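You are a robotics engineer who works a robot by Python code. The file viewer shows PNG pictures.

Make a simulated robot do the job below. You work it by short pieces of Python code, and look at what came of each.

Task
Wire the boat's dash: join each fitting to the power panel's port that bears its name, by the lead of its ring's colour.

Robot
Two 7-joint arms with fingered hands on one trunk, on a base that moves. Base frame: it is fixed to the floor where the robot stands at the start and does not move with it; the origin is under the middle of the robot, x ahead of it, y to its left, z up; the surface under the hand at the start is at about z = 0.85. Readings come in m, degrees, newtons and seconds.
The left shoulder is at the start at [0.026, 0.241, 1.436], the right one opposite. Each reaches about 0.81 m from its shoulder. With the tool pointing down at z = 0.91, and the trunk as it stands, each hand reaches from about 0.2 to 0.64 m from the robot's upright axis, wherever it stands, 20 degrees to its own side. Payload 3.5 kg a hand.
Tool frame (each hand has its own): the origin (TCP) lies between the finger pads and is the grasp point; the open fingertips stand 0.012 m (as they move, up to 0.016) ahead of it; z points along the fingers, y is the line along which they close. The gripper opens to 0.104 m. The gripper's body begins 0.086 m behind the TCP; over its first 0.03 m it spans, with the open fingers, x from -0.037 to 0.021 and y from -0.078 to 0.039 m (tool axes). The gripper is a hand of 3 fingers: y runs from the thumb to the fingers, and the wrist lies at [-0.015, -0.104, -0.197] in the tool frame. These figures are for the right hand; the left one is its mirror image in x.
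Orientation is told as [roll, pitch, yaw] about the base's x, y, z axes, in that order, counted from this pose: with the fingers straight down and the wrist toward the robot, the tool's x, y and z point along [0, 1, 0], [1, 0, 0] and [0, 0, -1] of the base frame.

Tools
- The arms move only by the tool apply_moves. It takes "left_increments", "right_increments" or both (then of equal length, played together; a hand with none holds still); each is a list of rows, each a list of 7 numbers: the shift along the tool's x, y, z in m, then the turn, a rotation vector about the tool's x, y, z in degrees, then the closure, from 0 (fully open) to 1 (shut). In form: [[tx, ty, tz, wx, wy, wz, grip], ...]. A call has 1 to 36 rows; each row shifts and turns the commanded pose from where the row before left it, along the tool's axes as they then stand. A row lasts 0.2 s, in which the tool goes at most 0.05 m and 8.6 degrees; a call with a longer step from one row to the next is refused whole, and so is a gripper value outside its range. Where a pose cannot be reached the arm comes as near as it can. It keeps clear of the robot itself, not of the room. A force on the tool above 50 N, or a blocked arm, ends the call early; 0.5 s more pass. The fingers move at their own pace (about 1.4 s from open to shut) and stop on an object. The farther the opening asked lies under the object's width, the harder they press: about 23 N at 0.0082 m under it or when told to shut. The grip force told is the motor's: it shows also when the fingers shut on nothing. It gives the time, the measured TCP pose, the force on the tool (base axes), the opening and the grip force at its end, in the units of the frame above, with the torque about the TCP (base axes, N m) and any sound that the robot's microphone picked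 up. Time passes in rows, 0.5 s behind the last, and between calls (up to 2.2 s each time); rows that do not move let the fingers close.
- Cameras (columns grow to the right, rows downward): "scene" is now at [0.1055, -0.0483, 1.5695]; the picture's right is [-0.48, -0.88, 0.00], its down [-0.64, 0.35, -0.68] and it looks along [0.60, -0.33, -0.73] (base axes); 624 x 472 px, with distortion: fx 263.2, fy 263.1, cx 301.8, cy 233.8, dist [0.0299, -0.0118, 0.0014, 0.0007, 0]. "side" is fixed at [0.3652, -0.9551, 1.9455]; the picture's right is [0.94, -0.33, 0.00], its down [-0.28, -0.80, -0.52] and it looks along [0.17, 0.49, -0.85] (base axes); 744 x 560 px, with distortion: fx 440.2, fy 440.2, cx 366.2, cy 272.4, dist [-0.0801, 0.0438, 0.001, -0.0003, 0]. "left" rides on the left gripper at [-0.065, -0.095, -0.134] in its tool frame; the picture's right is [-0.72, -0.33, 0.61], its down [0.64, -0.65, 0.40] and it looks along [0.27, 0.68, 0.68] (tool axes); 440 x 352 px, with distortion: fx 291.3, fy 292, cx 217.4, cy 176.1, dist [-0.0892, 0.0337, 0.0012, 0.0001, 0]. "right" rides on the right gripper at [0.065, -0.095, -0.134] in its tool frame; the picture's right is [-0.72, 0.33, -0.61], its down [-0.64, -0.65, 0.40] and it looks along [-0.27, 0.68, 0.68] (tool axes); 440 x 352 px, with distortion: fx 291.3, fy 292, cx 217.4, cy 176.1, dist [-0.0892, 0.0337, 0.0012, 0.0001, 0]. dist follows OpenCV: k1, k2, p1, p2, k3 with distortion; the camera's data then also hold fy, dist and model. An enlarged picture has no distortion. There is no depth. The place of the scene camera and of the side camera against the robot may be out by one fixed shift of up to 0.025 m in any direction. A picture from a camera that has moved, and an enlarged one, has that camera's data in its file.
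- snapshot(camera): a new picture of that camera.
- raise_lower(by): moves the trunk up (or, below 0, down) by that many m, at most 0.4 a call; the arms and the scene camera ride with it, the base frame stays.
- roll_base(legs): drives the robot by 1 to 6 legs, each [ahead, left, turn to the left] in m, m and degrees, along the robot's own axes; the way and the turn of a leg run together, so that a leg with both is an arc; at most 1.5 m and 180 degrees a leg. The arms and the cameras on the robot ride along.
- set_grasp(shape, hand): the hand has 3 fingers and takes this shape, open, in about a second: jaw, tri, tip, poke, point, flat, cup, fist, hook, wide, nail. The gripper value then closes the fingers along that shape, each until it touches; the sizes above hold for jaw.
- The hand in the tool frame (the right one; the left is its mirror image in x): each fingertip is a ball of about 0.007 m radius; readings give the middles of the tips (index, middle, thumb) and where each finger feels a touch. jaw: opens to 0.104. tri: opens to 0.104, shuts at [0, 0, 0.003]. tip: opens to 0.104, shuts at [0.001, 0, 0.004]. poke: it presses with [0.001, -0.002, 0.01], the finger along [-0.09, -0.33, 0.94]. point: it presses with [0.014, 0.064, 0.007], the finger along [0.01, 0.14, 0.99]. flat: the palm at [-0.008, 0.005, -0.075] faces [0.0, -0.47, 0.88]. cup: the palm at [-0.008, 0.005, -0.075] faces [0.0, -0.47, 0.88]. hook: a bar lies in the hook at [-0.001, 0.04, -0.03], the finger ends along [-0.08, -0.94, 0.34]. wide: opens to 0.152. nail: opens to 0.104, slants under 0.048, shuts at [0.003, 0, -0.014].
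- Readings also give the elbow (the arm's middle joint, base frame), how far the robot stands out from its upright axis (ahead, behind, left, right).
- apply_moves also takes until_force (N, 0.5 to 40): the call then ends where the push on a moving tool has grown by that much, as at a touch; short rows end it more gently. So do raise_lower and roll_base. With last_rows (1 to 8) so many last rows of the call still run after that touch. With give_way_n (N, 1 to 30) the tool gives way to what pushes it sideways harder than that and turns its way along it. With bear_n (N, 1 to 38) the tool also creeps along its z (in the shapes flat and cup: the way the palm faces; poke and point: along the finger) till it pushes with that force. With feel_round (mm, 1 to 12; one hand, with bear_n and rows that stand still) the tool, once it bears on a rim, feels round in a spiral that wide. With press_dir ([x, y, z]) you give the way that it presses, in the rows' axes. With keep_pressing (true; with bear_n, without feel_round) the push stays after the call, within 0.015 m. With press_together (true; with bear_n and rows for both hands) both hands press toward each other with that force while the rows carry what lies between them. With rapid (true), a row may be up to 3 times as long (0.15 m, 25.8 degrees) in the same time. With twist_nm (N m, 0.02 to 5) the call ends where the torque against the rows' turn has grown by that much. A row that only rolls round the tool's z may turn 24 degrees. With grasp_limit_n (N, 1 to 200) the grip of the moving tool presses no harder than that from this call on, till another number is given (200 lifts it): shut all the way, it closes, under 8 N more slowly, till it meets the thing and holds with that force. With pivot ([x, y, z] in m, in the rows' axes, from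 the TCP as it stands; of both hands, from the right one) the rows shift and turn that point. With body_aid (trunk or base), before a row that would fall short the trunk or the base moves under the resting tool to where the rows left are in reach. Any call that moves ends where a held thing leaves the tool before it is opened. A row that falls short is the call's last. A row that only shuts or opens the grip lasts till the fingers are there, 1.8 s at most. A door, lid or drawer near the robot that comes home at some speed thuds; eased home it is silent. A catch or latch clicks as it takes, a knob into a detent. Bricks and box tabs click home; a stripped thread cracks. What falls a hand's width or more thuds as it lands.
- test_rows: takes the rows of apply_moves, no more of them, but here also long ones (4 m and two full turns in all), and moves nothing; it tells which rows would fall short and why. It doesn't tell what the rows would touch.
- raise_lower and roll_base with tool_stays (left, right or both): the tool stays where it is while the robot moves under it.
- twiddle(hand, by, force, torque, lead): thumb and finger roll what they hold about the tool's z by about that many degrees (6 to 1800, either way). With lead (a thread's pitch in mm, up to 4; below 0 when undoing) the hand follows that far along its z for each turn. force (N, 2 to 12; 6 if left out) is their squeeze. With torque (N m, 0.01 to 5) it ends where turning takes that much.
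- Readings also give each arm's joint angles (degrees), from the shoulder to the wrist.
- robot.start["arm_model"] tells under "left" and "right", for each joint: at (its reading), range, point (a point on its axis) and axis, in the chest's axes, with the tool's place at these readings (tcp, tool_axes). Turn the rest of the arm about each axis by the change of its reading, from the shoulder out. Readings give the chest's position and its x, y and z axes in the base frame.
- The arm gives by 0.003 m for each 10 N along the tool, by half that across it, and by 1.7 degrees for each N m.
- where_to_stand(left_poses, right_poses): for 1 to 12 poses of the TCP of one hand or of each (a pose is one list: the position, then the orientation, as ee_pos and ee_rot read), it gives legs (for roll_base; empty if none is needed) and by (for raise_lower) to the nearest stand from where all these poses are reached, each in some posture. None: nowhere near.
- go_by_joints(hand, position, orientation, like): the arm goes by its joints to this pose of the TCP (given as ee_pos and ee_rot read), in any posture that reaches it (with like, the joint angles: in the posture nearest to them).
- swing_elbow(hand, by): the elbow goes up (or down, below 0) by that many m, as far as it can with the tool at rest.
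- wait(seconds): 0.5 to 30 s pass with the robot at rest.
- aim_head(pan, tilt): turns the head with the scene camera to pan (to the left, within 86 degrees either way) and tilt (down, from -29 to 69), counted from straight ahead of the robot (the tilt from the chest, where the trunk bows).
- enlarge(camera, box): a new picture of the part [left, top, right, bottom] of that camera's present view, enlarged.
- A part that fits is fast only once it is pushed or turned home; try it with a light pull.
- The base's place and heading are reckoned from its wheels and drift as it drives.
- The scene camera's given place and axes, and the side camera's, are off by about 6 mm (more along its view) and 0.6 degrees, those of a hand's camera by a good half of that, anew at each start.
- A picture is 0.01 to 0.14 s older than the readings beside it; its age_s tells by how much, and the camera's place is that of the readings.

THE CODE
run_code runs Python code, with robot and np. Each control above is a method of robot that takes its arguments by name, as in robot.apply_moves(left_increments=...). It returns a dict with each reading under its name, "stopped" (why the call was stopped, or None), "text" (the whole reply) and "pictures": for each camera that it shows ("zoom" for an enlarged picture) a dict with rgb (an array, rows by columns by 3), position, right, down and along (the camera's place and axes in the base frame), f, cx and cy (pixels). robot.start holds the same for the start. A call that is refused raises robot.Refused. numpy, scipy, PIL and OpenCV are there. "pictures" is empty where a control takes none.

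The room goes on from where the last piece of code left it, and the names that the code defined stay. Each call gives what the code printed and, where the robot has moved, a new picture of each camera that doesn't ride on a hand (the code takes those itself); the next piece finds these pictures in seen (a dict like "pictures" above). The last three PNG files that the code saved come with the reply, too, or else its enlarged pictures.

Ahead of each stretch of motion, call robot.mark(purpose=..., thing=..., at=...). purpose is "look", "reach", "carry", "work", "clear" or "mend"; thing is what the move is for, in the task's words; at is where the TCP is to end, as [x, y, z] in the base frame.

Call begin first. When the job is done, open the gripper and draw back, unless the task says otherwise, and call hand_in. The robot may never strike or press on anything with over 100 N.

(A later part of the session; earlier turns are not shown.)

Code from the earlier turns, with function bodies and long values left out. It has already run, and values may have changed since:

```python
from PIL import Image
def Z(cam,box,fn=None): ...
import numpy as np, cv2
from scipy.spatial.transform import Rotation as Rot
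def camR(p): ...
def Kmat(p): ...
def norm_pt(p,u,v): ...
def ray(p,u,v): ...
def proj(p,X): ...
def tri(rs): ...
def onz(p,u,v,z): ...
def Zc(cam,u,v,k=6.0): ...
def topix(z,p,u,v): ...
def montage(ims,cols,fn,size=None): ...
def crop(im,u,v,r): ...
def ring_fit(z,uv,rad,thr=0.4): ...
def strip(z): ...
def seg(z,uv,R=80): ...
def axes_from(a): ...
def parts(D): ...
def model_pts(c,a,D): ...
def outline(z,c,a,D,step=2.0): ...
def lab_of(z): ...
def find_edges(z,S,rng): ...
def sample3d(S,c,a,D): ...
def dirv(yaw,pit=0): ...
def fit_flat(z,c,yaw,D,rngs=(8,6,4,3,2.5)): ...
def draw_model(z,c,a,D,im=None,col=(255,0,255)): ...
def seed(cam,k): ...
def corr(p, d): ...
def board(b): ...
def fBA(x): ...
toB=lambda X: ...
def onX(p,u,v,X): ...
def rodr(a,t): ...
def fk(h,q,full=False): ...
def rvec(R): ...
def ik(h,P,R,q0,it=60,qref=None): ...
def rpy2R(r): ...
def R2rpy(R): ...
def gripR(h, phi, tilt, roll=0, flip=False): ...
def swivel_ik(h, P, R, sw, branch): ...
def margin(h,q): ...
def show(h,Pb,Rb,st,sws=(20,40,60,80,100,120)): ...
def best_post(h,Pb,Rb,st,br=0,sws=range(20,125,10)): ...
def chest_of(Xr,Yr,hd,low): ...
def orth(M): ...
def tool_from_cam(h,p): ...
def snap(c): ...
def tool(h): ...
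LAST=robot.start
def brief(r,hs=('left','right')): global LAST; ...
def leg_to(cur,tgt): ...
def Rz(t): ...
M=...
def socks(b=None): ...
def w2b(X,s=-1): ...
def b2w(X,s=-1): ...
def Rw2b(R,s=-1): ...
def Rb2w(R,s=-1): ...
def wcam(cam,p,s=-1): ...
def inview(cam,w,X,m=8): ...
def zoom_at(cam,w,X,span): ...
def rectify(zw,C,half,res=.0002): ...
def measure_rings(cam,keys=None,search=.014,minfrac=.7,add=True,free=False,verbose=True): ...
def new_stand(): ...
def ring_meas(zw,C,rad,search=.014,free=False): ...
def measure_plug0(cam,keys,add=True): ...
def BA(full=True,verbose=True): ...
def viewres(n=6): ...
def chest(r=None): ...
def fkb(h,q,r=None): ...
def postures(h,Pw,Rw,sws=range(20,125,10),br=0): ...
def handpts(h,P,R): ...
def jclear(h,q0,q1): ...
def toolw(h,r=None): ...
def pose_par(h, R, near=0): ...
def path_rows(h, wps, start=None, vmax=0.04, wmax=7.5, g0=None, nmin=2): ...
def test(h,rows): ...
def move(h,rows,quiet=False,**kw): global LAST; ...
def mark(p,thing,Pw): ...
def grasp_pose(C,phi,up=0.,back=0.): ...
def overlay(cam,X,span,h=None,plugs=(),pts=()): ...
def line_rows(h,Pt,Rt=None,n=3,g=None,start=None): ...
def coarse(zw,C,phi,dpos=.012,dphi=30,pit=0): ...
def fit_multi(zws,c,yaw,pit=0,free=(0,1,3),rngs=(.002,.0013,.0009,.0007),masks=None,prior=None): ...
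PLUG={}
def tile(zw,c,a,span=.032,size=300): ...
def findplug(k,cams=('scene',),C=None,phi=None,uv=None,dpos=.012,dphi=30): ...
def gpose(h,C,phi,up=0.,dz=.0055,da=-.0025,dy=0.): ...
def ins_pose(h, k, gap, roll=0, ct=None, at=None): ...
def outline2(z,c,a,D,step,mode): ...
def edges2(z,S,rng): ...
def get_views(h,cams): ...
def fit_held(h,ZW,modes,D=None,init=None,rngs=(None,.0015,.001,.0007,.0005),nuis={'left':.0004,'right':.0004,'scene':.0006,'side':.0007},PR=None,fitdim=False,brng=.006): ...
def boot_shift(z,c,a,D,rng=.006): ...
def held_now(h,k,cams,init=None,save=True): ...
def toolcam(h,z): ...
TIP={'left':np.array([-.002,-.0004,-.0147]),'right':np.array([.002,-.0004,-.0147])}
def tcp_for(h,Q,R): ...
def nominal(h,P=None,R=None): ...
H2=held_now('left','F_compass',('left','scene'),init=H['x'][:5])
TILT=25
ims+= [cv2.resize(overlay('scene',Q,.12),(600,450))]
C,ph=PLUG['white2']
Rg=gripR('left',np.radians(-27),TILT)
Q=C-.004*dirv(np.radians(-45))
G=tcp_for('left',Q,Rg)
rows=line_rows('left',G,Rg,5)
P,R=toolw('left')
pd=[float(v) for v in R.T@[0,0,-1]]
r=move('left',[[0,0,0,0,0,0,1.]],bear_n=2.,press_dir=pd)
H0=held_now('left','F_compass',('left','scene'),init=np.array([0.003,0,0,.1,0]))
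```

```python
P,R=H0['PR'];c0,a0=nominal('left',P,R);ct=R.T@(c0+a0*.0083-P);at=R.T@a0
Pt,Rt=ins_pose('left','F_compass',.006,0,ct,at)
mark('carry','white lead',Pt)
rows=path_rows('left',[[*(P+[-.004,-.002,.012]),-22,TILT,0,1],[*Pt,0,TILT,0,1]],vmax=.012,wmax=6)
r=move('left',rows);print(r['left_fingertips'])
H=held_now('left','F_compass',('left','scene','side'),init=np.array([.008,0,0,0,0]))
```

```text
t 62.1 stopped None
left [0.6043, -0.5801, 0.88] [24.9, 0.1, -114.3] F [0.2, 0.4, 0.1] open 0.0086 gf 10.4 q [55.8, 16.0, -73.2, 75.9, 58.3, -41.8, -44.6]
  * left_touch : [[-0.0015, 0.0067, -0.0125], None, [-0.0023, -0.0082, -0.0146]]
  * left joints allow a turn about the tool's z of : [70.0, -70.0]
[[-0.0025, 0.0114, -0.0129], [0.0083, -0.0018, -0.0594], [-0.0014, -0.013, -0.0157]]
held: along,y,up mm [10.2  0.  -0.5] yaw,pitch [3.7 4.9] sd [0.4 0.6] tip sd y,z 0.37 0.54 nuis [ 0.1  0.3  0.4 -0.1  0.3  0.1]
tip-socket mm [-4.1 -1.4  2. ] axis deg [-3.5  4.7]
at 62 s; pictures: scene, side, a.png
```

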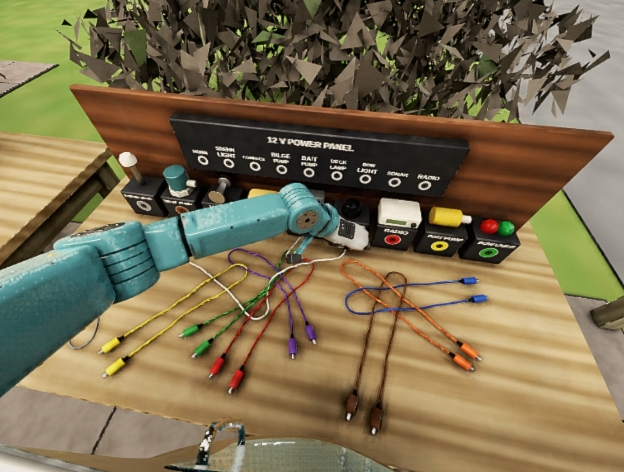

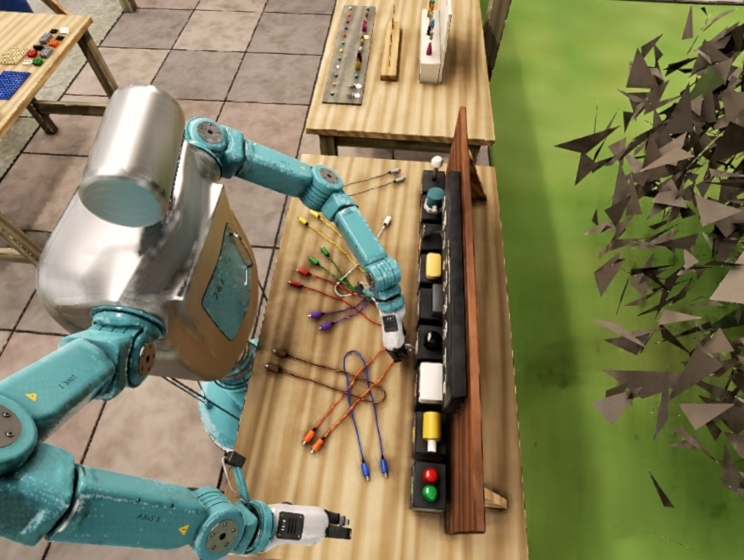

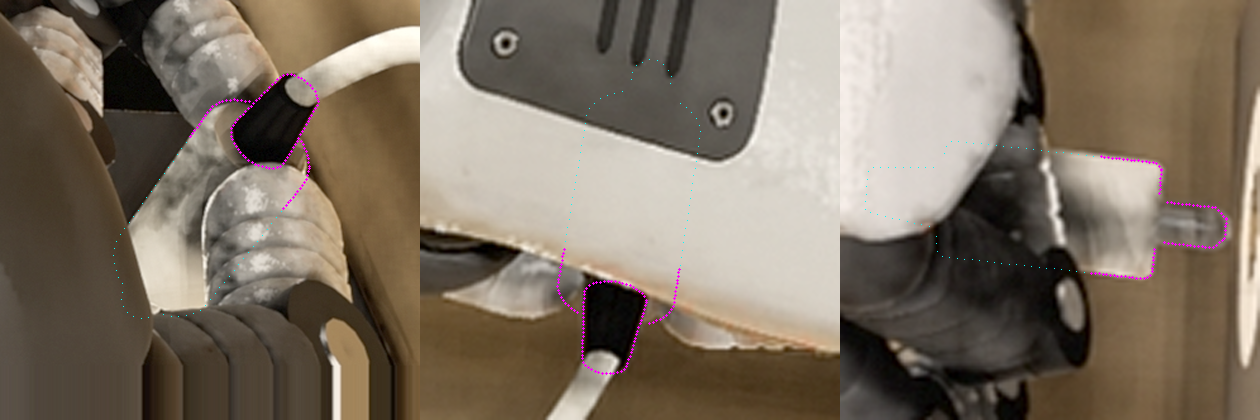

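```python
P1,R1=ins_pose('left','F_compass',.002,0,H['ct'],H['at']);P2,_=ins_pose('left','F_compass',-.011,0,H['ct'],H['at'])
mark('work','white lead',P2)
rows=line_rows('left',P1,R1,3,start=H['PR'])+line_rows('left',P2,R1,9,start=(P1,R1))
r=move('left',rows,until_force=4.);print(r['left_fingertips'],Rb2w(np.array(r['left_wrist_force'])))
print('tool - P1',(toolw('left')[0]-P1)*1000)
H2=held_now('left','F_compass',('left','scene','side'),init=H['x'][:5])
```

```text
t 64.7 stopped stopped in row 9 (left hand): the force on the tool changed by as much as was asked; the commanded pose now lies on the row's line, as far along as the tool got
left [0.6101, -0.5837, 0.8798] [20.4, 0.1, -110.8] F [0.7, 0.3, 0.0] open 0.0087 gf 21.5 q [56.8, 13.6, -72.0, 71.3, 61.1, -44.2, -43.2]
  * left_touch : [[-0.0028, 0.0064, -0.0116], None, [-0.0026, -0.0078, -0.0149]]
  * left joints allow a turn about the tool's z of : [50.0, -90.0]
  * stopped in row 9 (left hand) : the force on the tool changed by as much as was asked; the commanded pose now lies on the row's line, as far along as the tool got
[[-0.005, 0.0119, -0.014], [0.0086, -0.0036, -0.0577], [-0.0021, -0.0132, -0.0152]] [0.5121 0.5637 0.    ]
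tool - P1 [ 5.435   0.0426 -0.948 ]
held: along,y,up mm [ 8.9 -0.1 -0.6] yaw,pitch [2.6 5.9] sd [0.4 0.6] tip sd y,z 0.37 0.56 nuis [ 0.1  0.3  0.1 -0.3  0.3  0.3]
tip-socket mm [ 2.1  0.9 -0.5] axis deg [1.2 1.2]
at 65 s; pictures: scene, side, a.png
```

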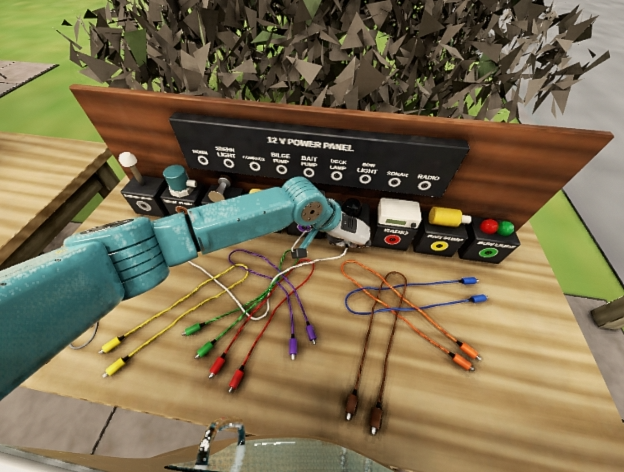

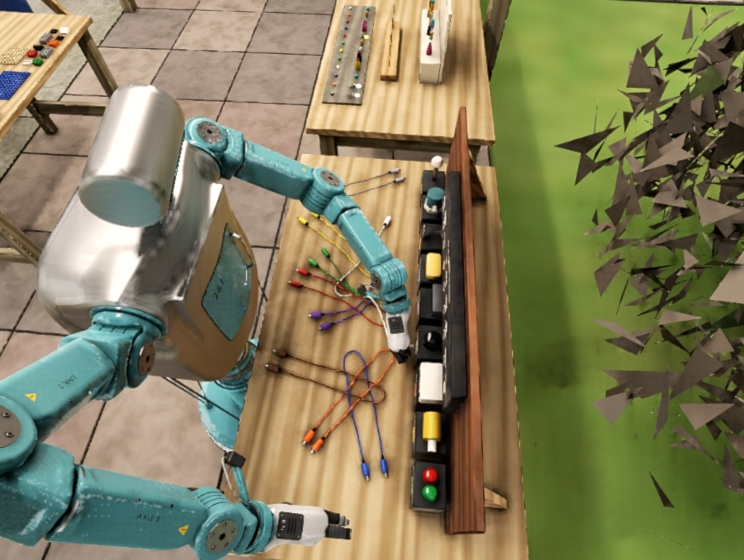

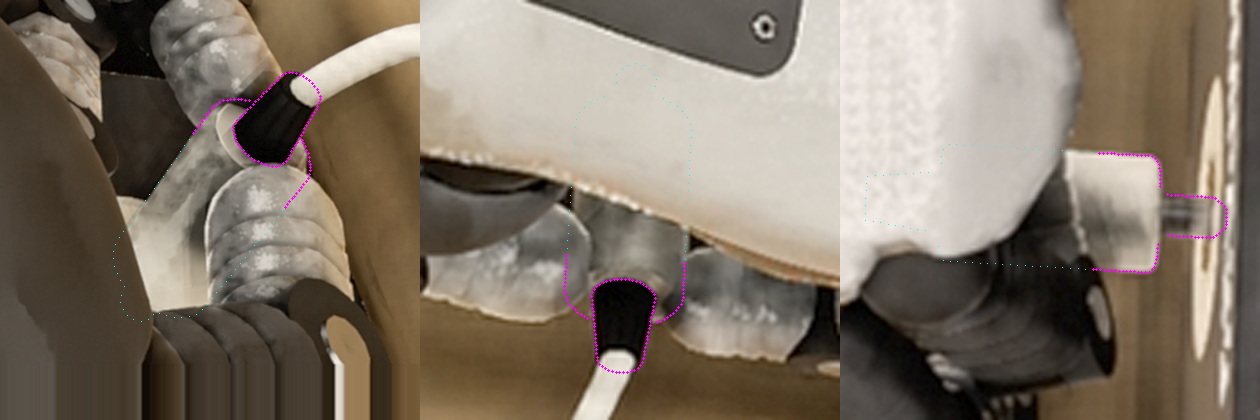

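```python
P,R=H2['PR']
rows=line_rows('left',P+[.006,-.0004,.0003],R,5,start=(P,R))
r=move('left',rows,until_force=9.);print(r['left_fingertips'],Rb2w(np.array(r['left_wrist_force'])))
print('tool - P1',(toolw('left')[0]-P1)*1000)
H3=held_now('left','F_compass',('left','scene','side'),init=H2['x'][:5])
```

```text
t 69.2 stopped stopped in row 5 (left hand): the force on the tool changed by as much as was asked; the commanded pose now lies on the row's line, as far along as the tool got
left [0.6092, -0.5842, 0.8801] [20.2, 0.2, -111.1] F [-3.5, 0.0, -0.5] open 0.0087 gf 23.2 q [57.0, 13.2, -71.9, 70.4, 62.1, -44.3, -44.3]
  * left_touch : [[-0.002, 0.0063, -0.0115], None, [-0.0024, -0.0081, -0.0151]]
  * left joints allow a turn about the tool's z of : [50.0, -90.0]
  * stopped in row 5 (left hand) : the force on the tool changed by as much as was asked; the commanded pose now lies on the row's line, as far along as the tool got
[[-0.0039, 0.0097, -0.014], [0.0093, -0.0021, -0.0594], [-0.0021, -0.0132, -0.0152]] [-3.1836 -1.4542 -0.5   ]
tool - P1 [ 6.3952 -1.9233 -0.3985]
held: along,y,up mm [10.   0.1  0.3] yaw,pitch [-1.2  4.8] sd [0.4 0.6] tip sd y,z 0.37 0.52 nuis [-0.2  0.5  0.4  0.1 -0.1  0.3]
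tip-socket mm [4.2 0.7 0.3] axis deg [ 4.7 -0.1]
at 69 s; pictures: scene, side, a.png
```

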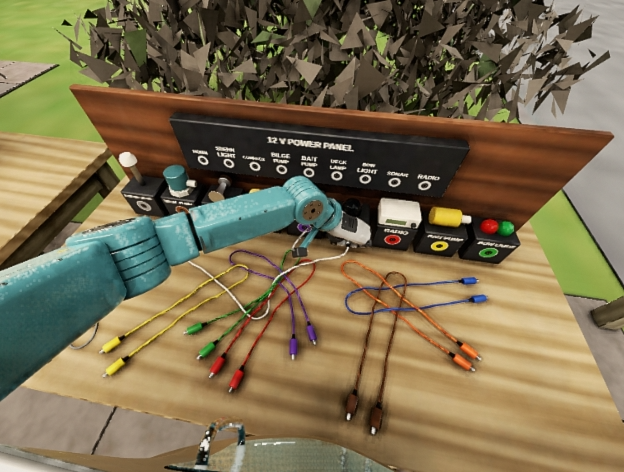

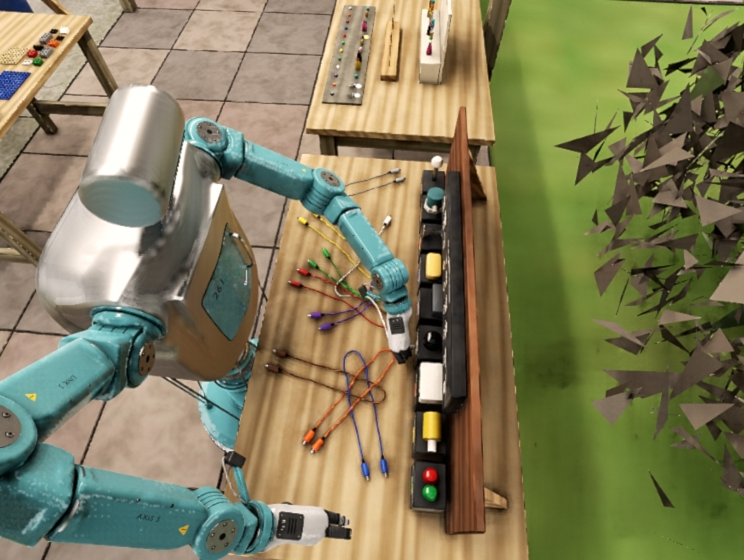

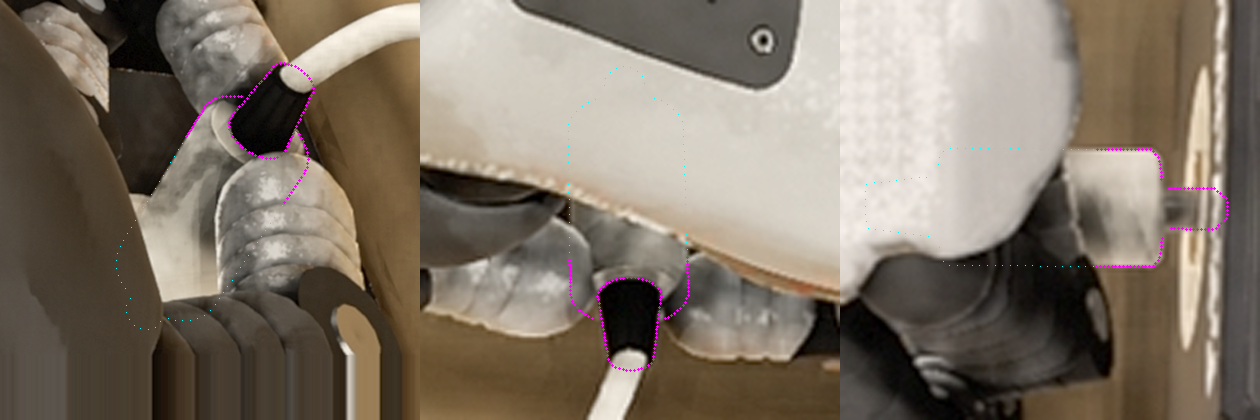

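```python
P,R=H3['PR']
rows=line_rows('left',P+[.001,.0012,0],R,1,start=(P,R))+line_rows('left',P+[.010,.0012,0],R,6,start=(P+[.001,.0012,0],R))
r=move('left',rows,until_force=14.);print(r['left_fingertips'],Rb2w(np.array(r['left_wrist_force'])));print(r['text'][-300:])
print('tool - P1',(toolw('left')[0]-P1)*1000)
H4=held_now('left','F_compass',('left','scene','side'),init=H3['x'][:5])
```

```text
t 71.0 stopped None
left [0.6154, -0.5863, 0.8786] [20.0, 0.2, -111.4] F [-11.3, 3.6, -1.0] open 0.0088 gf 22.7 q [57.5, 12.3, -71.5, 67.6, 64.3, -44.2, -47.3]
  * left_touch : [[-0.0031, 0.0066, -0.0124], None, [-0.0043, -0.008, -0.0157]]
  * left joints allow a turn about the tool's z of : [40.0, -90.0]
  * heard : snap
[[-0.005, 0.0109, -0.0137], [0.0093, -0.0021, -0.0594], [-0.0038, -0.0128, -0.015]] [-11.7742  -1.4205  -1.    ]
travel left (down, up): [-0.381, 0.373]
robot x, y, heading: [0.133, -0.3375, -24.5]
stands out: [0.555, 0.24, 0.352, 0.513]
chest position: [0.1558, -0.3506, 1.2868]
chest axes: [[0.9076, -0.4138, -0.0708], [0.4149, 0.9099, 0.0001], [0.0643, -0.0295, 0.9975]]
head pan, tilt: [9.9, 52.0]
heard: snap
tool - P1 [12.8086 -0.8663 -2.1749]
held: along,y,up mm [8.9 0.1 0.3] yaw,pitch [0.9 6.4] sd [0.6 0.7] tip sd y,z 0.4 0.56 nuis [-0.   0.2  0.4  0.   0.4 -0.4]
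tip-socket mm [ 9.6  0.4 -0.6] axis deg [2.3 1.4]
at 71 s; pictures: scene, side, a.png
```

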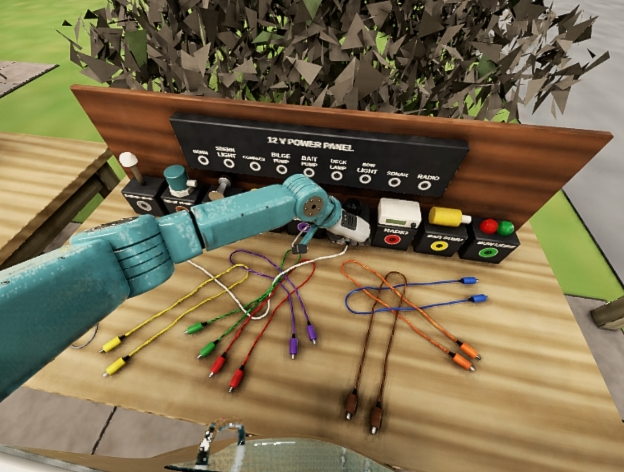

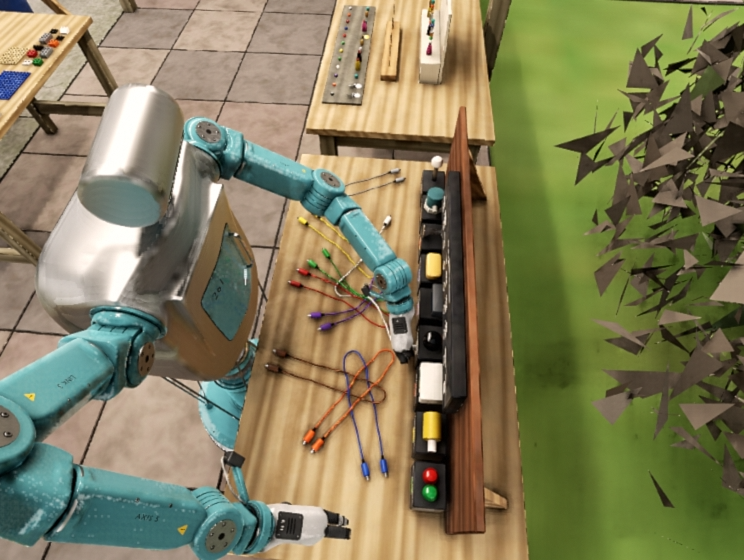

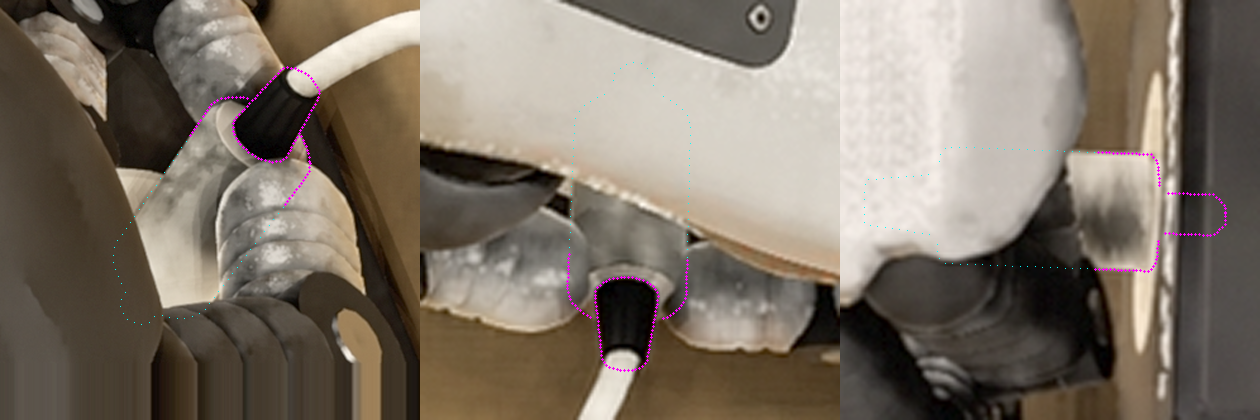

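```python
P,R=H4['PR']
r=move('left',line_rows('left',P+[-.0045,0,0],R,2,start=(P,R)));print(Rb2w(np.array(r['left_wrist_force'])),(toolw('left')[0]-P)*1000)
park=np.array([.68,-.02,.99])
mark('clear','white lead',park)
P,R=toolw('left');xp=pose_par('left',R)
rows=[[0,0,0,0,0,0,.68]]+path_rows('left',[[*(P+[-.018,0,.035]),np.degrees(xp[0]),xp[1],0,.68],[.74,-.19,.96,15,TILT,0,.68],[*park,55,TILT,0,.68]],start=(P,R),g0=.68)
if test('left',rows): r=move('left',rows)
z=Z('scene',[170,170,420,400],'a.png')
```

```text
t 71.7 stopped None
left [0.6149, -0.5839, 0.8803] [20.1, 0.1, -111.2] F [-4.5, -1.0, -0.9] open 0.0087 gf 23.4 q [57.3, 12.8, -71.6, 68.8, 63.2, -44.2, -46.1]
  * left_touch : [[-0.0034, 0.0062, -0.0117], None, [-0.0028, -0.0077, -0.015]]
  * left joints allow a turn about the tool's z of : [50.0, -90.0]
[-3.6777 -2.7793 -0.9   ] [-1.7648  1.8811  1.695 ]
13 rows: every row is in reach
t 76.5 stopped None
left [0.6007, -0.2999, 0.992] [24.9, -0.2, -59.2] F [-0.3, 0.8, -0.9] open 0.0332 gf 0.0 q [38.5, 58.0, -55.3, 138.3, 21.8, -79.1, 26.7]
  * left joints allow a turn about the tool's z of : [240.0, -110.0]
at 77 s; pictures: scene, side, a.png
```

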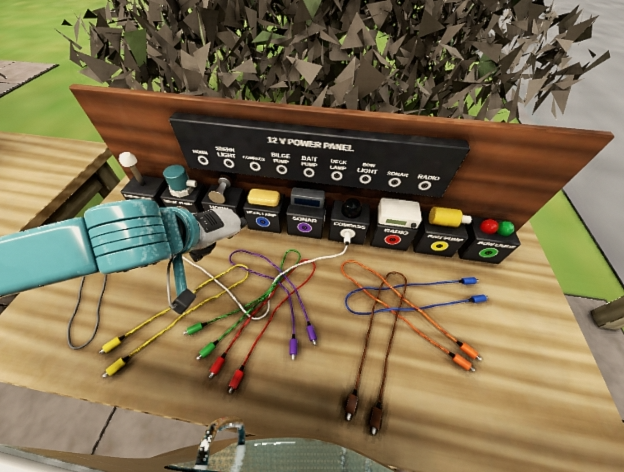

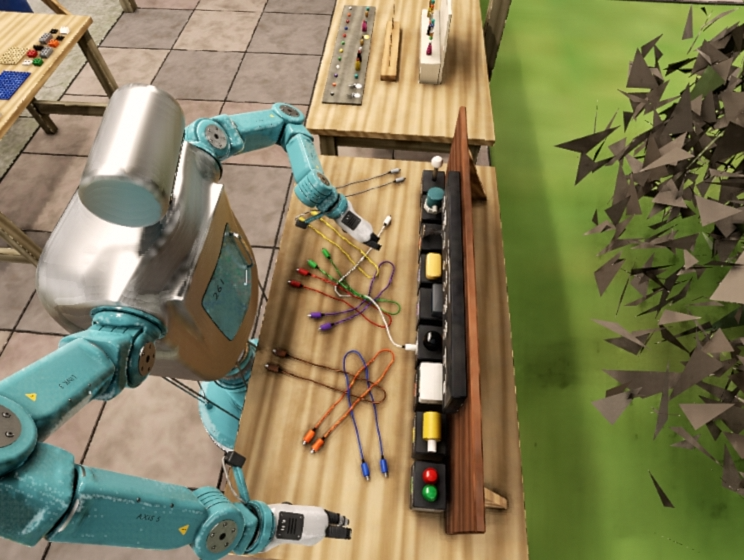

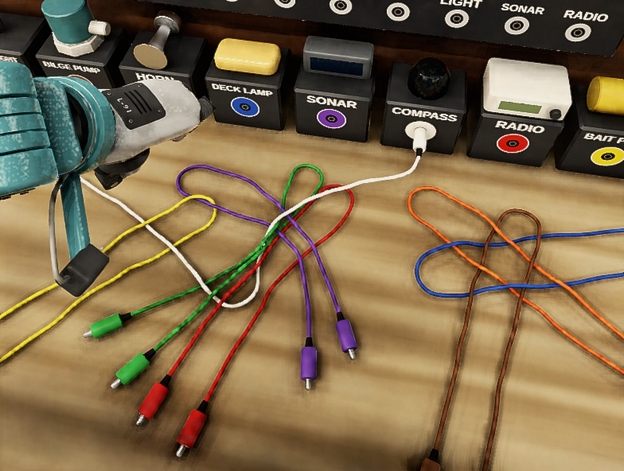

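```python
ims=[]
for k,uv,phi in (('purple1',(293,346),-165),('purple2',(311,335),-160),('green1',(193,329),125),('green2',(202,350),145),('red1',None,None),('red2',None,None)):
    o,im=findplug(k,('scene',),uv=uv,phi=phi);ims+=im
montage(ims,6,'b.png')
z=Z('side',[300,235,420,355],'a.png')
def chest_of(Xr,Yr,hd,low=.15):
    Rz_=Rz(np.radians(hd));return np.array([Xr,Yr,1.286])+Rz_@[.026,0,0],Rz_@Rot.from_euler('y',.072).as_matrix()
def base_w():
    b=LAST['robot x, y, heading'];p=b2w([b[0],b[1],0]);return np.array([p[0],p[1],b[2]-np.degrees(M['stand'][-1][2])])
print(base_w())
TILT=22;BACK=.006
def pick_pose(h,C,phi,up=0.,tilt=None):
    R=gripR(h,phi,tilt or TILT);Q=C-BACK*dirv(phi)+[0,0,.0010]
    return Q-R@(TIP[h]+[0,-.0005,0])-R[:,2]*up/np.cos(np.radians(TILT)),R
def ins_nom(h,k,gap=-.009):
    R=gripR(h,0,TILT);c,a=nominal(h,np.zeros(3),R);return ins_pose(h,k,gap,0,R.T@(c+a*BACK),R.T@a)
def table(items,Xr=.262,hd=0,Ys=np.arange(-.45,.16,.05)):
    print(' '*18,' '.join('%5.2f'%y for y in Ys))
    for h,k in items:
        P,R=ins_nom(h,k) if k[1]=='_' else pick_pose(h,*PLUG[k])
        print('%-6s%-12s'%(h,k),' '.join('%5d'%best_post(h,P,R,(Xr,y,hd,0))[0] for y in Ys))
table([('right',k) for k in('purple1','purple2','blue1','blue2','orange1','orange2','brown1','brown2','F_sonar','P_sonar','F_deck','P_deck','F_horn','P_horn','F_bilge','P_bilge')]+[('left',k) for k in ('white1','P_compass','grey1','F_stern','P_stern','red1','red2','green1','green2','yellow1','yellow2','F_radio','P_radio','F_bait','P_bait','F_bow','P_bow')])
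```

```text
purple1 scene [ 0.5546 -0.1894  0.8577] -170.3 score 0.93 err 0.08
purple2 scene [ 0.5864 -0.2208  0.8577] -154.2 score 0.96 err 0.07
green1 scene [0.5558 0.0147 0.8577] 125.9 score 0.81 err 0.12
green2 scene [ 0.5216 -0.0265  0.8577] 145.1 score 0.79 err 0.11
red1 scene [ 0.4986 -0.0553  0.8577] 163.1 score 0.94 err 0.13
red2 scene [ 0.4827 -0.0974  0.8577] 167.3 score 0.93 err 0.06
[ 0.2705 -0.249   0.0503]
                   -0.45 -0.40 -0.35 -0.30 -0.25 -0.20 -0.15 -0.10 -0.05 -0.00  0.05  0.10  0.15
right purple1        -99   -99   -99   -99    -4     5     8     6     6     8    10    15    17
right purple2        -99   -99   -99   -15     1     9    16    16    16    16    16    17    18
right blue1           40    39    37    36    37    40    45    51    59    53    40    19   -99
right blue2           40    43    47    46    47    49    52    58    58    48    34    11   -99
right orange1         14    15    15    15    15    19    21    23    26    31    37    46    55
right orange2         16    16    16    16    18    20    25    28    32    37    44    53    60
right brown1         -99    -5     0     2     3     3     1    -1    -2     2     9    15    19
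right brown2          -5     1     4     5     5     4     1    -2     0     6    12    18    25
right F_sonar        -99   -99   -99    12    24    33    41    49    54    54    51    47    41
right P_sonar         19    29    38    46    50    51    49    46    40    31    15   -99   -99
right F_deck         -99   -99   -99   -99   -99    10    22    32    40    48    53    54    52
right P_deck         -99   -99    13    25    34    42    49    51    50    48    43    35    24
right F_horn         -99   -99   -99   -99   -99   -99   -99     7    21    30    39    46    53
right P_horn         -99   -99   -99   -99   -99   -99   -99   -99    10    23    32    40    48
right F_bilge        -99   -99   -99   -99   -99   -99   -99   -99   -99     4    19    29    38
right P_bilge        -99   -99   -99   -99     4    20    30    38    46    50    51    49    45
left  white1          36    50    61    53    47    42    39    38    38    40    43    40    33
left  P_compass       12    29    39    45    49    51    51    47    39    31    21     7   -99
left  grey1          -99   -99   -99   -99   -99     7    33    47    58    57    51    47    45
left  F_stern        -99   -99   -99   -99   -99   -99    15    31    41    47    51    53    54
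left  P_stern        -99     5    26    37    44    48    50    51    48    41    33    23    11
left  red1            15    14     8     5     3     0     0     1     4     0   -13   -99   -99
left  red2            14     8     2     0    -1    -3    -3     0     1    -9   -99   -99   -99
left  green1          23    20    19    15    13    13    14    15    14     9     2    -3   -22
left  green2          19    14    13    13    12     9     9    10     9     2    -5   -25   -99
left  yellow1         38    30    24    19    16    12    11    10     7     6     5     6     6
left  yellow2         30    23    18    14    12     9     6     3     1     1     1     4     1
left  F_radio         49    42    34    24    13   -99   -99   -99   -99   -99   -99   -99   -99
left  P_radio         43    35    27    16   -99   -99   -99   -99   -99   -99   -99   -99   -99
left  F_bait          32    23    11   -99   -99   -99   -99   -99   -99   -99   -99   -99   -99
left  P_bait          42    47    50    51    50    43    35    26    15   -99   -99   -99   -99
left  F_bow            8   -99   -99   -99   -99   -99   -99   -99   -99   -99   -99   -99   -99
left  P_bow           51    51    47    39    31    21     8   -99   -99   -99   -99   -99   -99
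at 77 s; pictures: b.png, a.png
```

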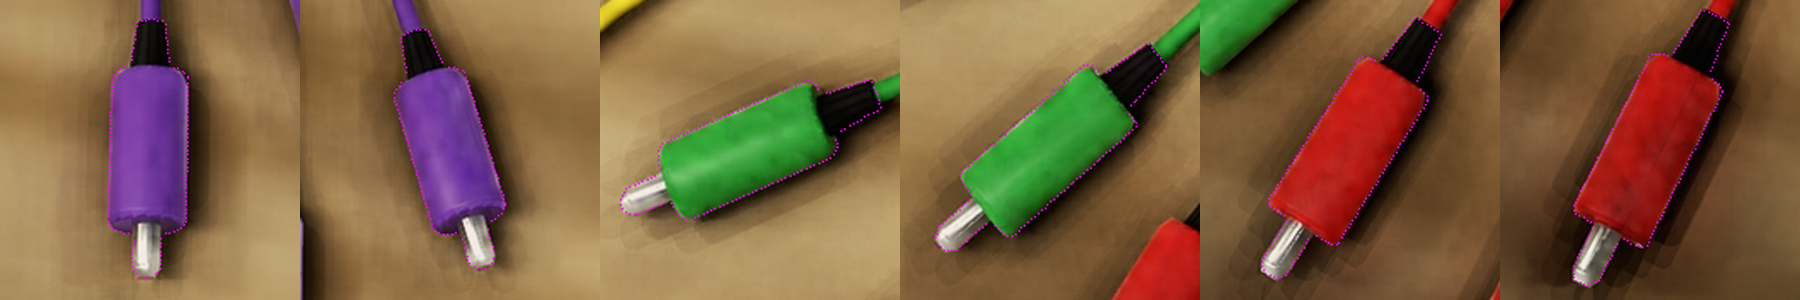

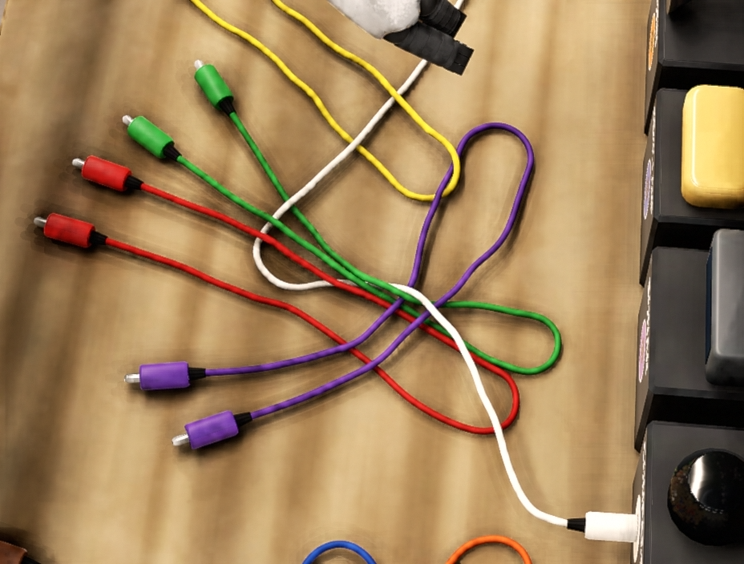

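```python
items=[('right',k) for k in('purple1','purple2','blue1','blue2','orange1','brown1','brown2','F_sonar','P_sonar','F_deck','P_deck','F_horn','P_horn','F_bilge')]+[('left','white1'),('left','P_compass')]
TILT=20
for Xr,hd in ((.27,0),(.24,0),(.21,0),(.27,-15),(.24,15)):
    print(Xr,hd);table(items,Xr,hd,np.arange(-.15,.16,.05))
```

```text
0.27 0
                   -0.15 -0.10 -0.05  0.00  0.05  0.10  0.15
right purple1          4     3     4     5     9    12    17
right purple2         16    14    15    17    17    17    19
right blue1           44    50    59    54    40    19   -99
right blue2           51    57    59    49    35    12   -99
right orange1         20    21    25    30    36    45    55
right brown1           5     2    -1     0     6    12    19
right brown2           5     2    -1     4    11    18    26
right F_sonar         42    49    55    54    52    48    42
right P_sonar         50    47    41    32    17   -99   -99
right F_deck          23    32    41    48    54    55    53
right P_deck          50    52    51    49    44    36    25
right F_horn         -99     8    21    31    39    47    54
right P_horn         -99   -99    11    23    33    41    48
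right F_bilge        -99   -99   -99     5    19    29    38
left  white1          38    37    37    39    42    41    34
left  P_compass       51    47    39    31    21     8   -99
0.24 0
                   -0.15 -0.10 -0.05  0.00  0.05  0.10  0.15
right purple1         10     8     9    11    12    17    18
right purple2         16    17    17    17    18    19    20
right blue1           50    57    58    46    31    -2   -99
right blue2           58    59    51    40    23   -99   -99
right orange1         24    26    29    34    41    49    59
right brown1           0    -2    -1     3     9    15    20
right brown2           0    -3     0     6    13    19    23
right F_sonar         37    41    43    43    41    36    29
right P_sonar         37    33    25    11   -99   -99   -99
right F_deck          14    27    36    41    43    44    42
right P_deck          37    39    38    35    29    19   -99
right F_horn         -99   -99    11    25    34    40    43
right P_horn         -99   -99   -99     8    24    32    37
right F_bilge        -99   -99   -99   -99     7    24    33
left  white1          44    43    43    45    46    42    33
left  P_compass       39    36    31    22     3   -99   -99
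0.21 0
                   -0.15 -0.10 -0.05  0.00  0.05  0.10  0.15
right purple1         11    14    14    15    18    18    19
right purple2         16    17    17    18    19    20    22
right blue1           57    59    50    38    19   -99   -99
right blue2           56    50    41    28     2   -99   -99
right orange1         27    31    34    39    46    54    58
right brown1          -5    -3     0     5    12    19    20
right brown2          -5     0     5    10    16    20    22
right F_sonar         21    27    30    29    26    20     6
right P_sonar         19    11   -99   -99   -99   -99   -99
right F_deck         -99     5    20    26    29    30    27
right P_deck          19    22    21    16     4   -99   -99
right F_horn         -99   -99   -99     0    18    25    29
right P_horn         -99   -99   -99   -99   -99    10    18
right F_bilge        -99   -99   -99   -99   -99   -99    16
left  white1          52    50    50    52    48    39    30
left  P_compass       21    17     8   -99   -99   -99   -99
0.27 -15
                   -0.15 -0.10 -0.05  0.00  0.05  0.10  0.15
right purple1          1     9    14    16    17    17    18
right purple2          5    10    17    17    18    19    21
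right blue1           58    59    50    37    19   -99   -99
right blue2           56    49    41    28     1   -99   -99
right orange1         27    32    35    40    46    54    58
right brown1          -5    -2     0     5    11    18    19
right brown2          -5    -1     4    10    16    19    21
right F_sonar         14    22    27    27    24    18     3
right P_sonar         16     8   -99   -99   -99   -99   -99
right F_deck         -99   -99    13    21    27    28    25
right P_deck          16    19    18    13    -2   -99   -99
right F_horn         -99   -99   -99   -99    11    20    27
right P_horn         -99   -99   -99   -99   -99     4    14
right F_bilge        -99   -99   -99   -99   -99   -99     9
left  white1          28    26    25    26    29    34    32
left  P_compass       51    52    55    57    49    39    29
0.24 15
                   -0.15 -0.10 -0.05  0.00  0.05  0.10  0.15
right purple1          0     0     0     3     5    10    17
right purple2         10    10    10    13    17    17    19
right blue1           41    48    53    55    41    19   -99
right blue2           46    53    61    52    38    15   -99
right orange1         16    18    22    28    35    42    46
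right brown1          10     7     2     0     7    14    21
right brown2          10     6     0     4    12    19    14
right F_sonar         61    60    59    60    61    56    50
right P_sonar         59    54    50    41    29     5   -99
right F_deck          44    53    60    60    59    59    61
right P_deck          61    60    61    57    52    46    35
right F_horn          19    33    43    52    59    60    59
right P_horn         -99    23    37    47    54    59    61
right F_bilge        -99   -99    15    31    41    50    58
left  white1          57    52    46    39    31    23    14
left  P_compass      -99   -99   -99   -99   -99   -99   -99
at 77 s; pictures: none, as the robot has not moved
```

```python
def drive(X,Y,hd=0.,**kw):
    global LAST
    t=w2b([X,Y,0]);leg=leg_to(np.array(LAST['robot x, y, heading']),[t[0],t[1],hd+np.degrees(M['stand'][-1][2])])
    r=robot.roll_base(legs=[leg],**kw);LAST=r;print('leg',np.round(leg,3),'t',r['time'],r['stopped'],r.get('heard'));new_stand();return r
def relocate(keys=None,hands=('left','right'),full=False):
    o,_=measure_rings('scene',keys=keys,search=.016,minfrac=.8,verbose=False);n=[len(o)]
    BA(False,False)
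    for h in hands: o,_=measure_rings(h,search=.006,minfrac=.8,verbose=False);n.append(len(o))
    BA(full);print('rings',n,'base',base_w());viewres(1+sum(x>0 for x in n[1:]))
TILT=22;BACK=.0065
mark('reach','purple lead',pick_pose('right',*PLUG['purple2'])[0])
r=drive(.252,0.0)
r=robot.aim_head(pan=-10,tilt=52);LAST=r
relocate(full=True)
```

```text
leg [-0.018  0.249 -0.05 ] t 78.7 None None
scene [ 2.  -5.1  8.8] [ 0.09  0.43 -0.02] sd [2.2 3.8 4.5] rms 0.26
side [ -6.8 -10.7   7.1] [ 0.11  0.25 -0.2 ] sd [2.6 2.3 1.4] rms 0.4
right [ 2.7 -1.9 -3.8] [ 0.11 -0.05  0.29] sd [1.  0.9 0.8] rms 0.4
left [ 2.3  1.9 -9.7] [-0.07  0.26  0.1 ] sd [0.5 0.6 0.7] rms 0.51
shift [-0.5 10.2 -3.7] b [ 0.108   0.8925  0.8788 -0.1655  0.062   1.0255] zp 0.8577 sd [0.1 0.5 0.1 0.  0.1 0.5 0.4]
stand [-0.0083  0.0039 -0.4286] sd [0.8 1.2 1.4] rms last 0.33
rings [18, 5, 7] base [ 0.254  -0.0026  0.2587]
scene 2 18 mean mm [0.44 0.25] sd [0.09 0.14]
left 2 5 mean mm [-0.18 -0.69] sd [0.07 0.11]
right 2 7 mean mm [-0.25 -0.85] sd [0.03 0.03]
at 80 s; pictures: scene, side, 614_zoom.png, 615_zoom.png, 616_zoom.png
```

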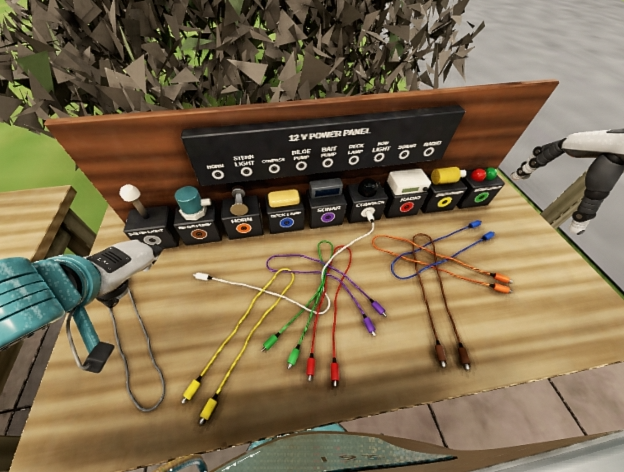

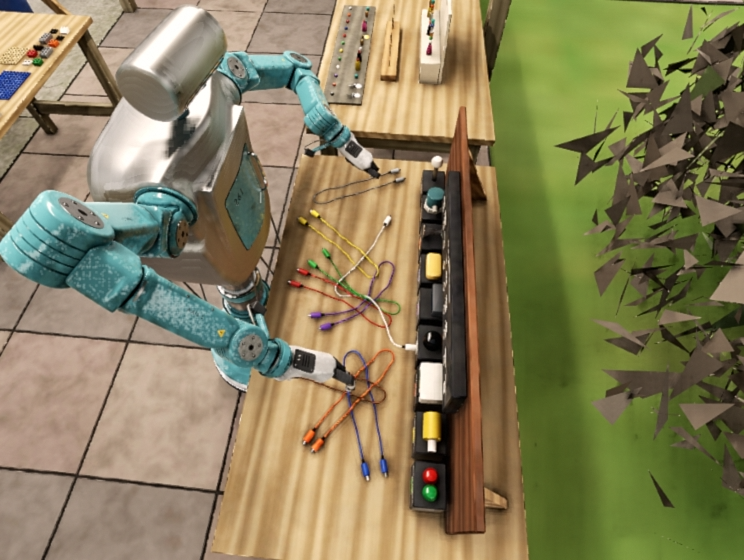

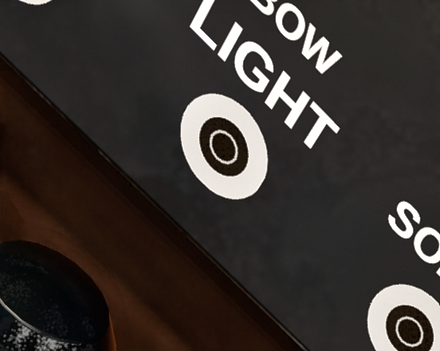

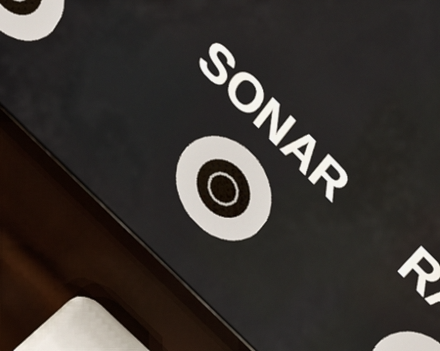

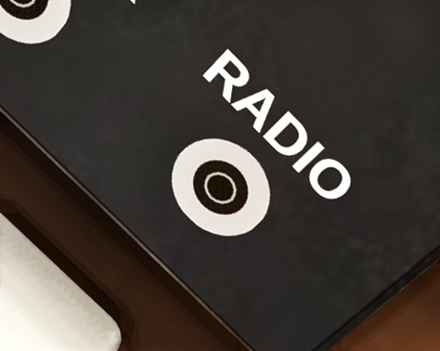

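```python
o,ims=findplug('purple2',('scene',),dpos=.005,dphi=8);o,im2=findplug('purple1',('scene',),dpos=.005,dphi=8);montage(ims+im2,2,'a.png')
q0=np.radians(LAST['right_joint angles'])
for k in ('purple2','purple1'):
  for up in (0,.06,.10):
    Pp,Rp=pick_pose('right',*PLUG[k],up)
    print(k,up,[(m,sw,list(np.round(np.degrees(q)).astype(int))) for m,sw,q in sorted(postures('right',Pp,Rp),key=lambda a:-a[0])[:1]])
Pp,Rp=pick_pose('right',*PLUG['purple2'],.09)
m,sw,q1=max(postures('right',Pp,Rp),key=lambda a:a[0])
for t in np.linspace(0,1,11):
    q=q0+(q1-q0)*t;P,R=fkb('right',q);c,Rc=chest();print(round(t,1),b2w(P),'elbow',b2w(c+Rc@fk('right',q,True)[2][3]))
print(jclear('right',q0,q1))
```

```text
purple2 scene [ 0.5872 -0.2204  0.8577] -154.0 score 0.91 err 0.15
purple1 scene [ 0.5551 -0.1891  0.8577] -170.1 score 0.96 err 0.11
purple2 0 [(17, 110, [np.int64(80), np.int64(20), np.int64(-124), np.int64(101), np.int64(68), np.int64(-98), np.int64(149)])]
purple2 0.06 [(18, 120, [np.int64(94), np.int64(17), np.int64(-129), np.int64(104), np.int64(80), np.int64(-94), np.int64(148)])]
purple2 0.1 [(18, 120, [np.int64(99), np.int64(17), np.int64(-127), np.int64(105), np.int64(85), np.int64(-97), np.int64(145)])]
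purple1 0 [(11, 100, [np.int64(74), np.int64(19), np.int64(-115), np.int64(98), np.int64(75), np.int64(-104), np.int64(161)])]
purple1 0.06 [(11, 110, [np.int64(88), np.int64(18), np.int64(-120), np.int64(102), np.int64(87), np.int64(-101), np.int64(161)])]
purple1 0.1 [(14, 120, [np.int64(99), np.int64(14), np.int64(-126), np.int64(103), np.int64(97), np.int64(-96), np.int64(158)])]
0.0 [ 0.6233 -0.4441  1.1113] elbow [ 0.3391 -0.4317  1.5212]
0.1 [ 0.6058 -0.4809  1.0796] elbow [ 0.301  -0.4822  1.4745]
0.2 [ 0.5909 -0.4808  1.0271] elbow [ 0.2819 -0.5194  1.4133]
0.3 [ 0.5843 -0.4446  0.9698] elbow [ 0.2856 -0.5416  1.3467]
0.4 [ 0.5835 -0.3818  0.9221] elbow [ 0.312  -0.5478  1.2845]
0.5 [ 0.5821 -0.3081  0.8913] elbow [ 0.357  -0.5382  1.2354]
0.6 [ 0.5762 -0.2409  0.8766] elbow [ 0.414  -0.5138  1.2055]
0.7 [ 0.5684 -0.1947  0.8733] elbow [ 0.4745 -0.4762  1.198 ]
0.8 [ 0.5675 -0.1763  0.8786] elbow [ 0.5296 -0.4278  1.2123]
0.9 [ 0.5834 -0.1837  0.8962] elbow [ 0.5718 -0.3712  1.2449]
1.0 [ 0.6195 -0.206   0.9354] elbow [ 0.5954 -0.3094  1.2893]
0.13651506333572333
at 80 s; pictures: a.png
```

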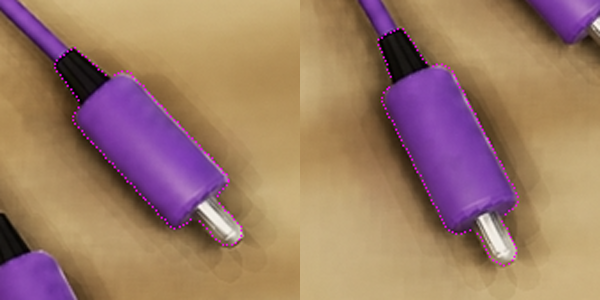

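```python
Pp,Rp=pick_pose('right',*PLUG['purple2'],.0);Pp=Pp+[.035,0,.15]
m,sw,q1=postures('right',Pp,Rp,[115])[0];print(m,np.degrees(q1))
low=min(b2w(handpts('right',*fkb('right',q0+(q1-q0)*t)))[:,2].min() for t in np.linspace(0,1,21));print(low,jclear('right',q0,q1))
if low>.9:
    r=robot.set_grasp(shape='nail',hand='right');LAST=r
    r=robot.go_by_joints(hand='right',position=[float(v) for v in w2b(Pp)],orientation=[float(v) for v in R2rpy(Rw2b(Rp))],like=[float(v) for v in np.degrees(q1)]);brief(r,('right',))
    C,ph=PLUG['purple2'];G1,_=pick_pose('right',C,ph,.025)
    rows=path_rows('right',[[*G1,np.degrees(ph),TILT,0,.70]],vmax=.03,nmin=6);rows=[x_[:6]+[.70] for x_ in rows]
    test('right',rows)
    p=snap('right');Image.fromarray(p['rgb']).resize((880,704),Image.LANCZOS).save('a.png')
```

```text
11 [ 102.9265   24.1293 -120.4694  111.5109   85.2661 -104.3015  142.8026]
0.8532443043261351 0.1426057817221682
at 80 s; pictures: none, as the robot has not moved
```

```python
def jlow(h,q0,q1): return min(b2w(handpts(h,*fkb(h,q0+(q1-q0)*t)))[:,2].min() for t in np.linspace(0,1,15))
res=[]
for X in (.62,.68):
  for Y in (-.32,-.24):
    for z in (1.0,1.06,1.12):
      for ph_ in (-100,-125,-150):
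        for m,sw,q1 in postures('right',np.array([X,Y,z]),gripR('right',np.radians(ph_),TILT),[100,115,130]):
            if m>=12: res.append((round(float(jlow('right',q0,q1)),3),round(float(jclear('right',q0,q1)),3),m,X,Y,z,ph_,sw,np.round(np.degrees(q1))))
res.sort(key=lambda a:-a[0])
for a in res[:25]:print(a)
```

```text
(1.054, 0.107, 12, 0.68, -0.32, 1.12, -100, 115, array([-43., 127.,  46., 132.,  62., -83.,  80.]))
(0.996, 0.105, 12, 0.68, -0.32, 1.12, -100, 100, array([ 116.,   60., -110.,  132.,   57.,  -95.,   73.]))
(0.987, 0.108, 13, 0.68, -0.24, 1.12, -100, 130, array([ 138.,   32., -134.,  129.,   72.,  -79.,   95.]))
(0.98, 0.104, 15, 0.68, -0.24, 1.12, -100, 115, array([ 125.,   40., -119.,  129.,   67.,  -92.,   90.]))
(0.972, 0.128, 13, 0.62, -0.24, 1.12, -125, 130, array([ 135.,   28., -128.,  131.,   88.,  -93.,  119.]))
(0.959, 0.091, 12, 0.68, -0.32, 1.06, -100, 100, array([ 104.,   60., -110.,  132.,   47.,  -93.,   77.]))
(0.953, 0.097, 17, 0.68, -0.32, 1.12, -125, 115, array([ 128.,   45., -126.,  122.,   73.,  -98.,   98.]))
(0.95, 0.097, 17, 0.68, -0.24, 1.12, -125, 130, array([ 132.,   26., -130.,  118.,   85.,  -91.,  109.]))
(0.947, 0.091, 12, 0.68, -0.32, 1.06, -100, 115, array([ 125.,   53., -134.,  132.,   51.,  -82.,   87.]))
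(0.942, 0.132, 16, 0.62, -0.24, 1.12, -150, 130, array([ 132.,   25., -128.,  119.,  102.,  -99.,  131.]))
(0.938, 0.09, 13, 0.68, -0.24, 1.06, -100, 100, array([ 100.,   44., -105.,  129.,   51., -102.,   87.]))
(0.938, 0.093, 15, 0.68, -0.24, 1.06, -100, 115, array([ 116.,   38., -123.,  129.,   57.,  -91.,   96.]))
(0.93, 0.147, 13, 0.62, -0.24, 1.06, -125, 130, array([ 126.,   25., -132.,  131.,   80.,  -91.,  126.]))
(0.919, 0.072, 16, 0.68, -0.32, 1.0, -100, 100, array([  92.,   59., -110.,  128.,   36.,  -90.,   80.]))
(0.916, 0.09, 20, 0.68, -0.32, 1.06, -125, 115, array([ 118.,   45., -127.,  122.,   65.,  -95.,  103.]))
(0.914, 0.101, 16, 0.68, -0.24, 1.12, -150, 130, array([ 128.,   22., -129.,  104.,   98.,  -99.,  121.]))
(0.911, 0.091, 14, 0.68, -0.24, 1.06, -125, 130, array([ 124.,   24., -133.,  117.,   79.,  -88.,  115.]))
(0.908, 0.089, 14, 0.68, -0.24, 1.06, -125, 115, array([ 112.,   31., -119.,  117.,   71., -101.,  112.]))
(0.906, 0.151, 16, 0.62, -0.24, 1.06, -150, 130, array([ 123.,   23., -131.,  119.,   96.,  -95.,  137.]))
(0.903, 0.072, 14, 0.68, -0.32, 1.0, -100, 115, array([ 112.,   52., -133.,  128.,   41.,  -82.,   91.]))
(0.896, 0.072, 16, 0.68, -0.24, 1.0, -100, 100, array([  92.,   42., -108.,  126.,   41.,  -99.,   90.]))
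(0.891, 0.072, 18, 0.68, -0.24, 1.0, -100, 115, array([ 106.,   37., -125.,  126.,   48.,  -89.,  100.]))
(0.883, 0.128, 12, 0.62, -0.32, 1.0, -125, 115, array([ 110.,   47., -131.,  132.,   56.,  -98.,  117.]))
(0.88, 0.099, 16, 0.68, -0.24, 1.06, -150, 130, array([ 120.,   20., -131.,  104.,   93.,  -95.,  126.]))
(0.876, 0.071, 20, 0.68, -0.32, 1.0, -125, 115, array([ 108.,   43., -127.,  119.,   57.,  -93.,  108.]))
at 80 s; pictures: none, as the robot has not moved
```

```python
Pp=np.array([.66,-.24,1.12]);Rp=gripR('right',np.radians(-128),TILT)
m,sw,q1=postures('right',Pp,Rp,[128])[0];print(m,np.degrees(q1),jlow('right',q0,q1),jclear('right',q0,q1))
r=robot.set_grasp(shape='nail',hand='right');LAST=r
r=robot.go_by_joints(hand='right',position=[float(v) for v in w2b(Pp)],orientation=[float(v) for v in R2rpy(Rw2b(Rp))],like=[float(v) for v in np.degrees(q1)]);brief(r,('right',))
o,_=measure_rings('right',search=.008,minfrac=.8,verbose=False);print(len(o))
C,ph=PLUG['purple2'];G1,_=pick_pose('right',C,ph,.022);G2,_=pick_pose('right',C,ph,.08)
rows=path_rows('right',[[*G2,np.degrees(ph),TILT,0,.70],[*G1,np.degrees(ph),TILT,0,.70]]);rows=[x_[:6]+[.70] for x_ in rows]
test('right',rows)
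p=snap('right');Image.fromarray(p['rgb']).resize((880,704),Image.LANCZOS).save('a.png')
```

```text
19 [ 131.097    27.2094 -127.528   120.799    86.925   -94.5229  113.2943] 0.9523530390274331 0.11013923365434691
t 85.5 stopped None
right [0.4922, -0.4884, 1.119] [-21.9, 0.0, -62.7] F [0.8, -0.9, 0.4] open 0.0979 gf 0.0 q [129.1, 28.3, -125.0, 120.9, 86.1, -97.1, 113.5]
6
9 rows: every row is in reach
at 86 s; pictures: scene, side, a.png
```

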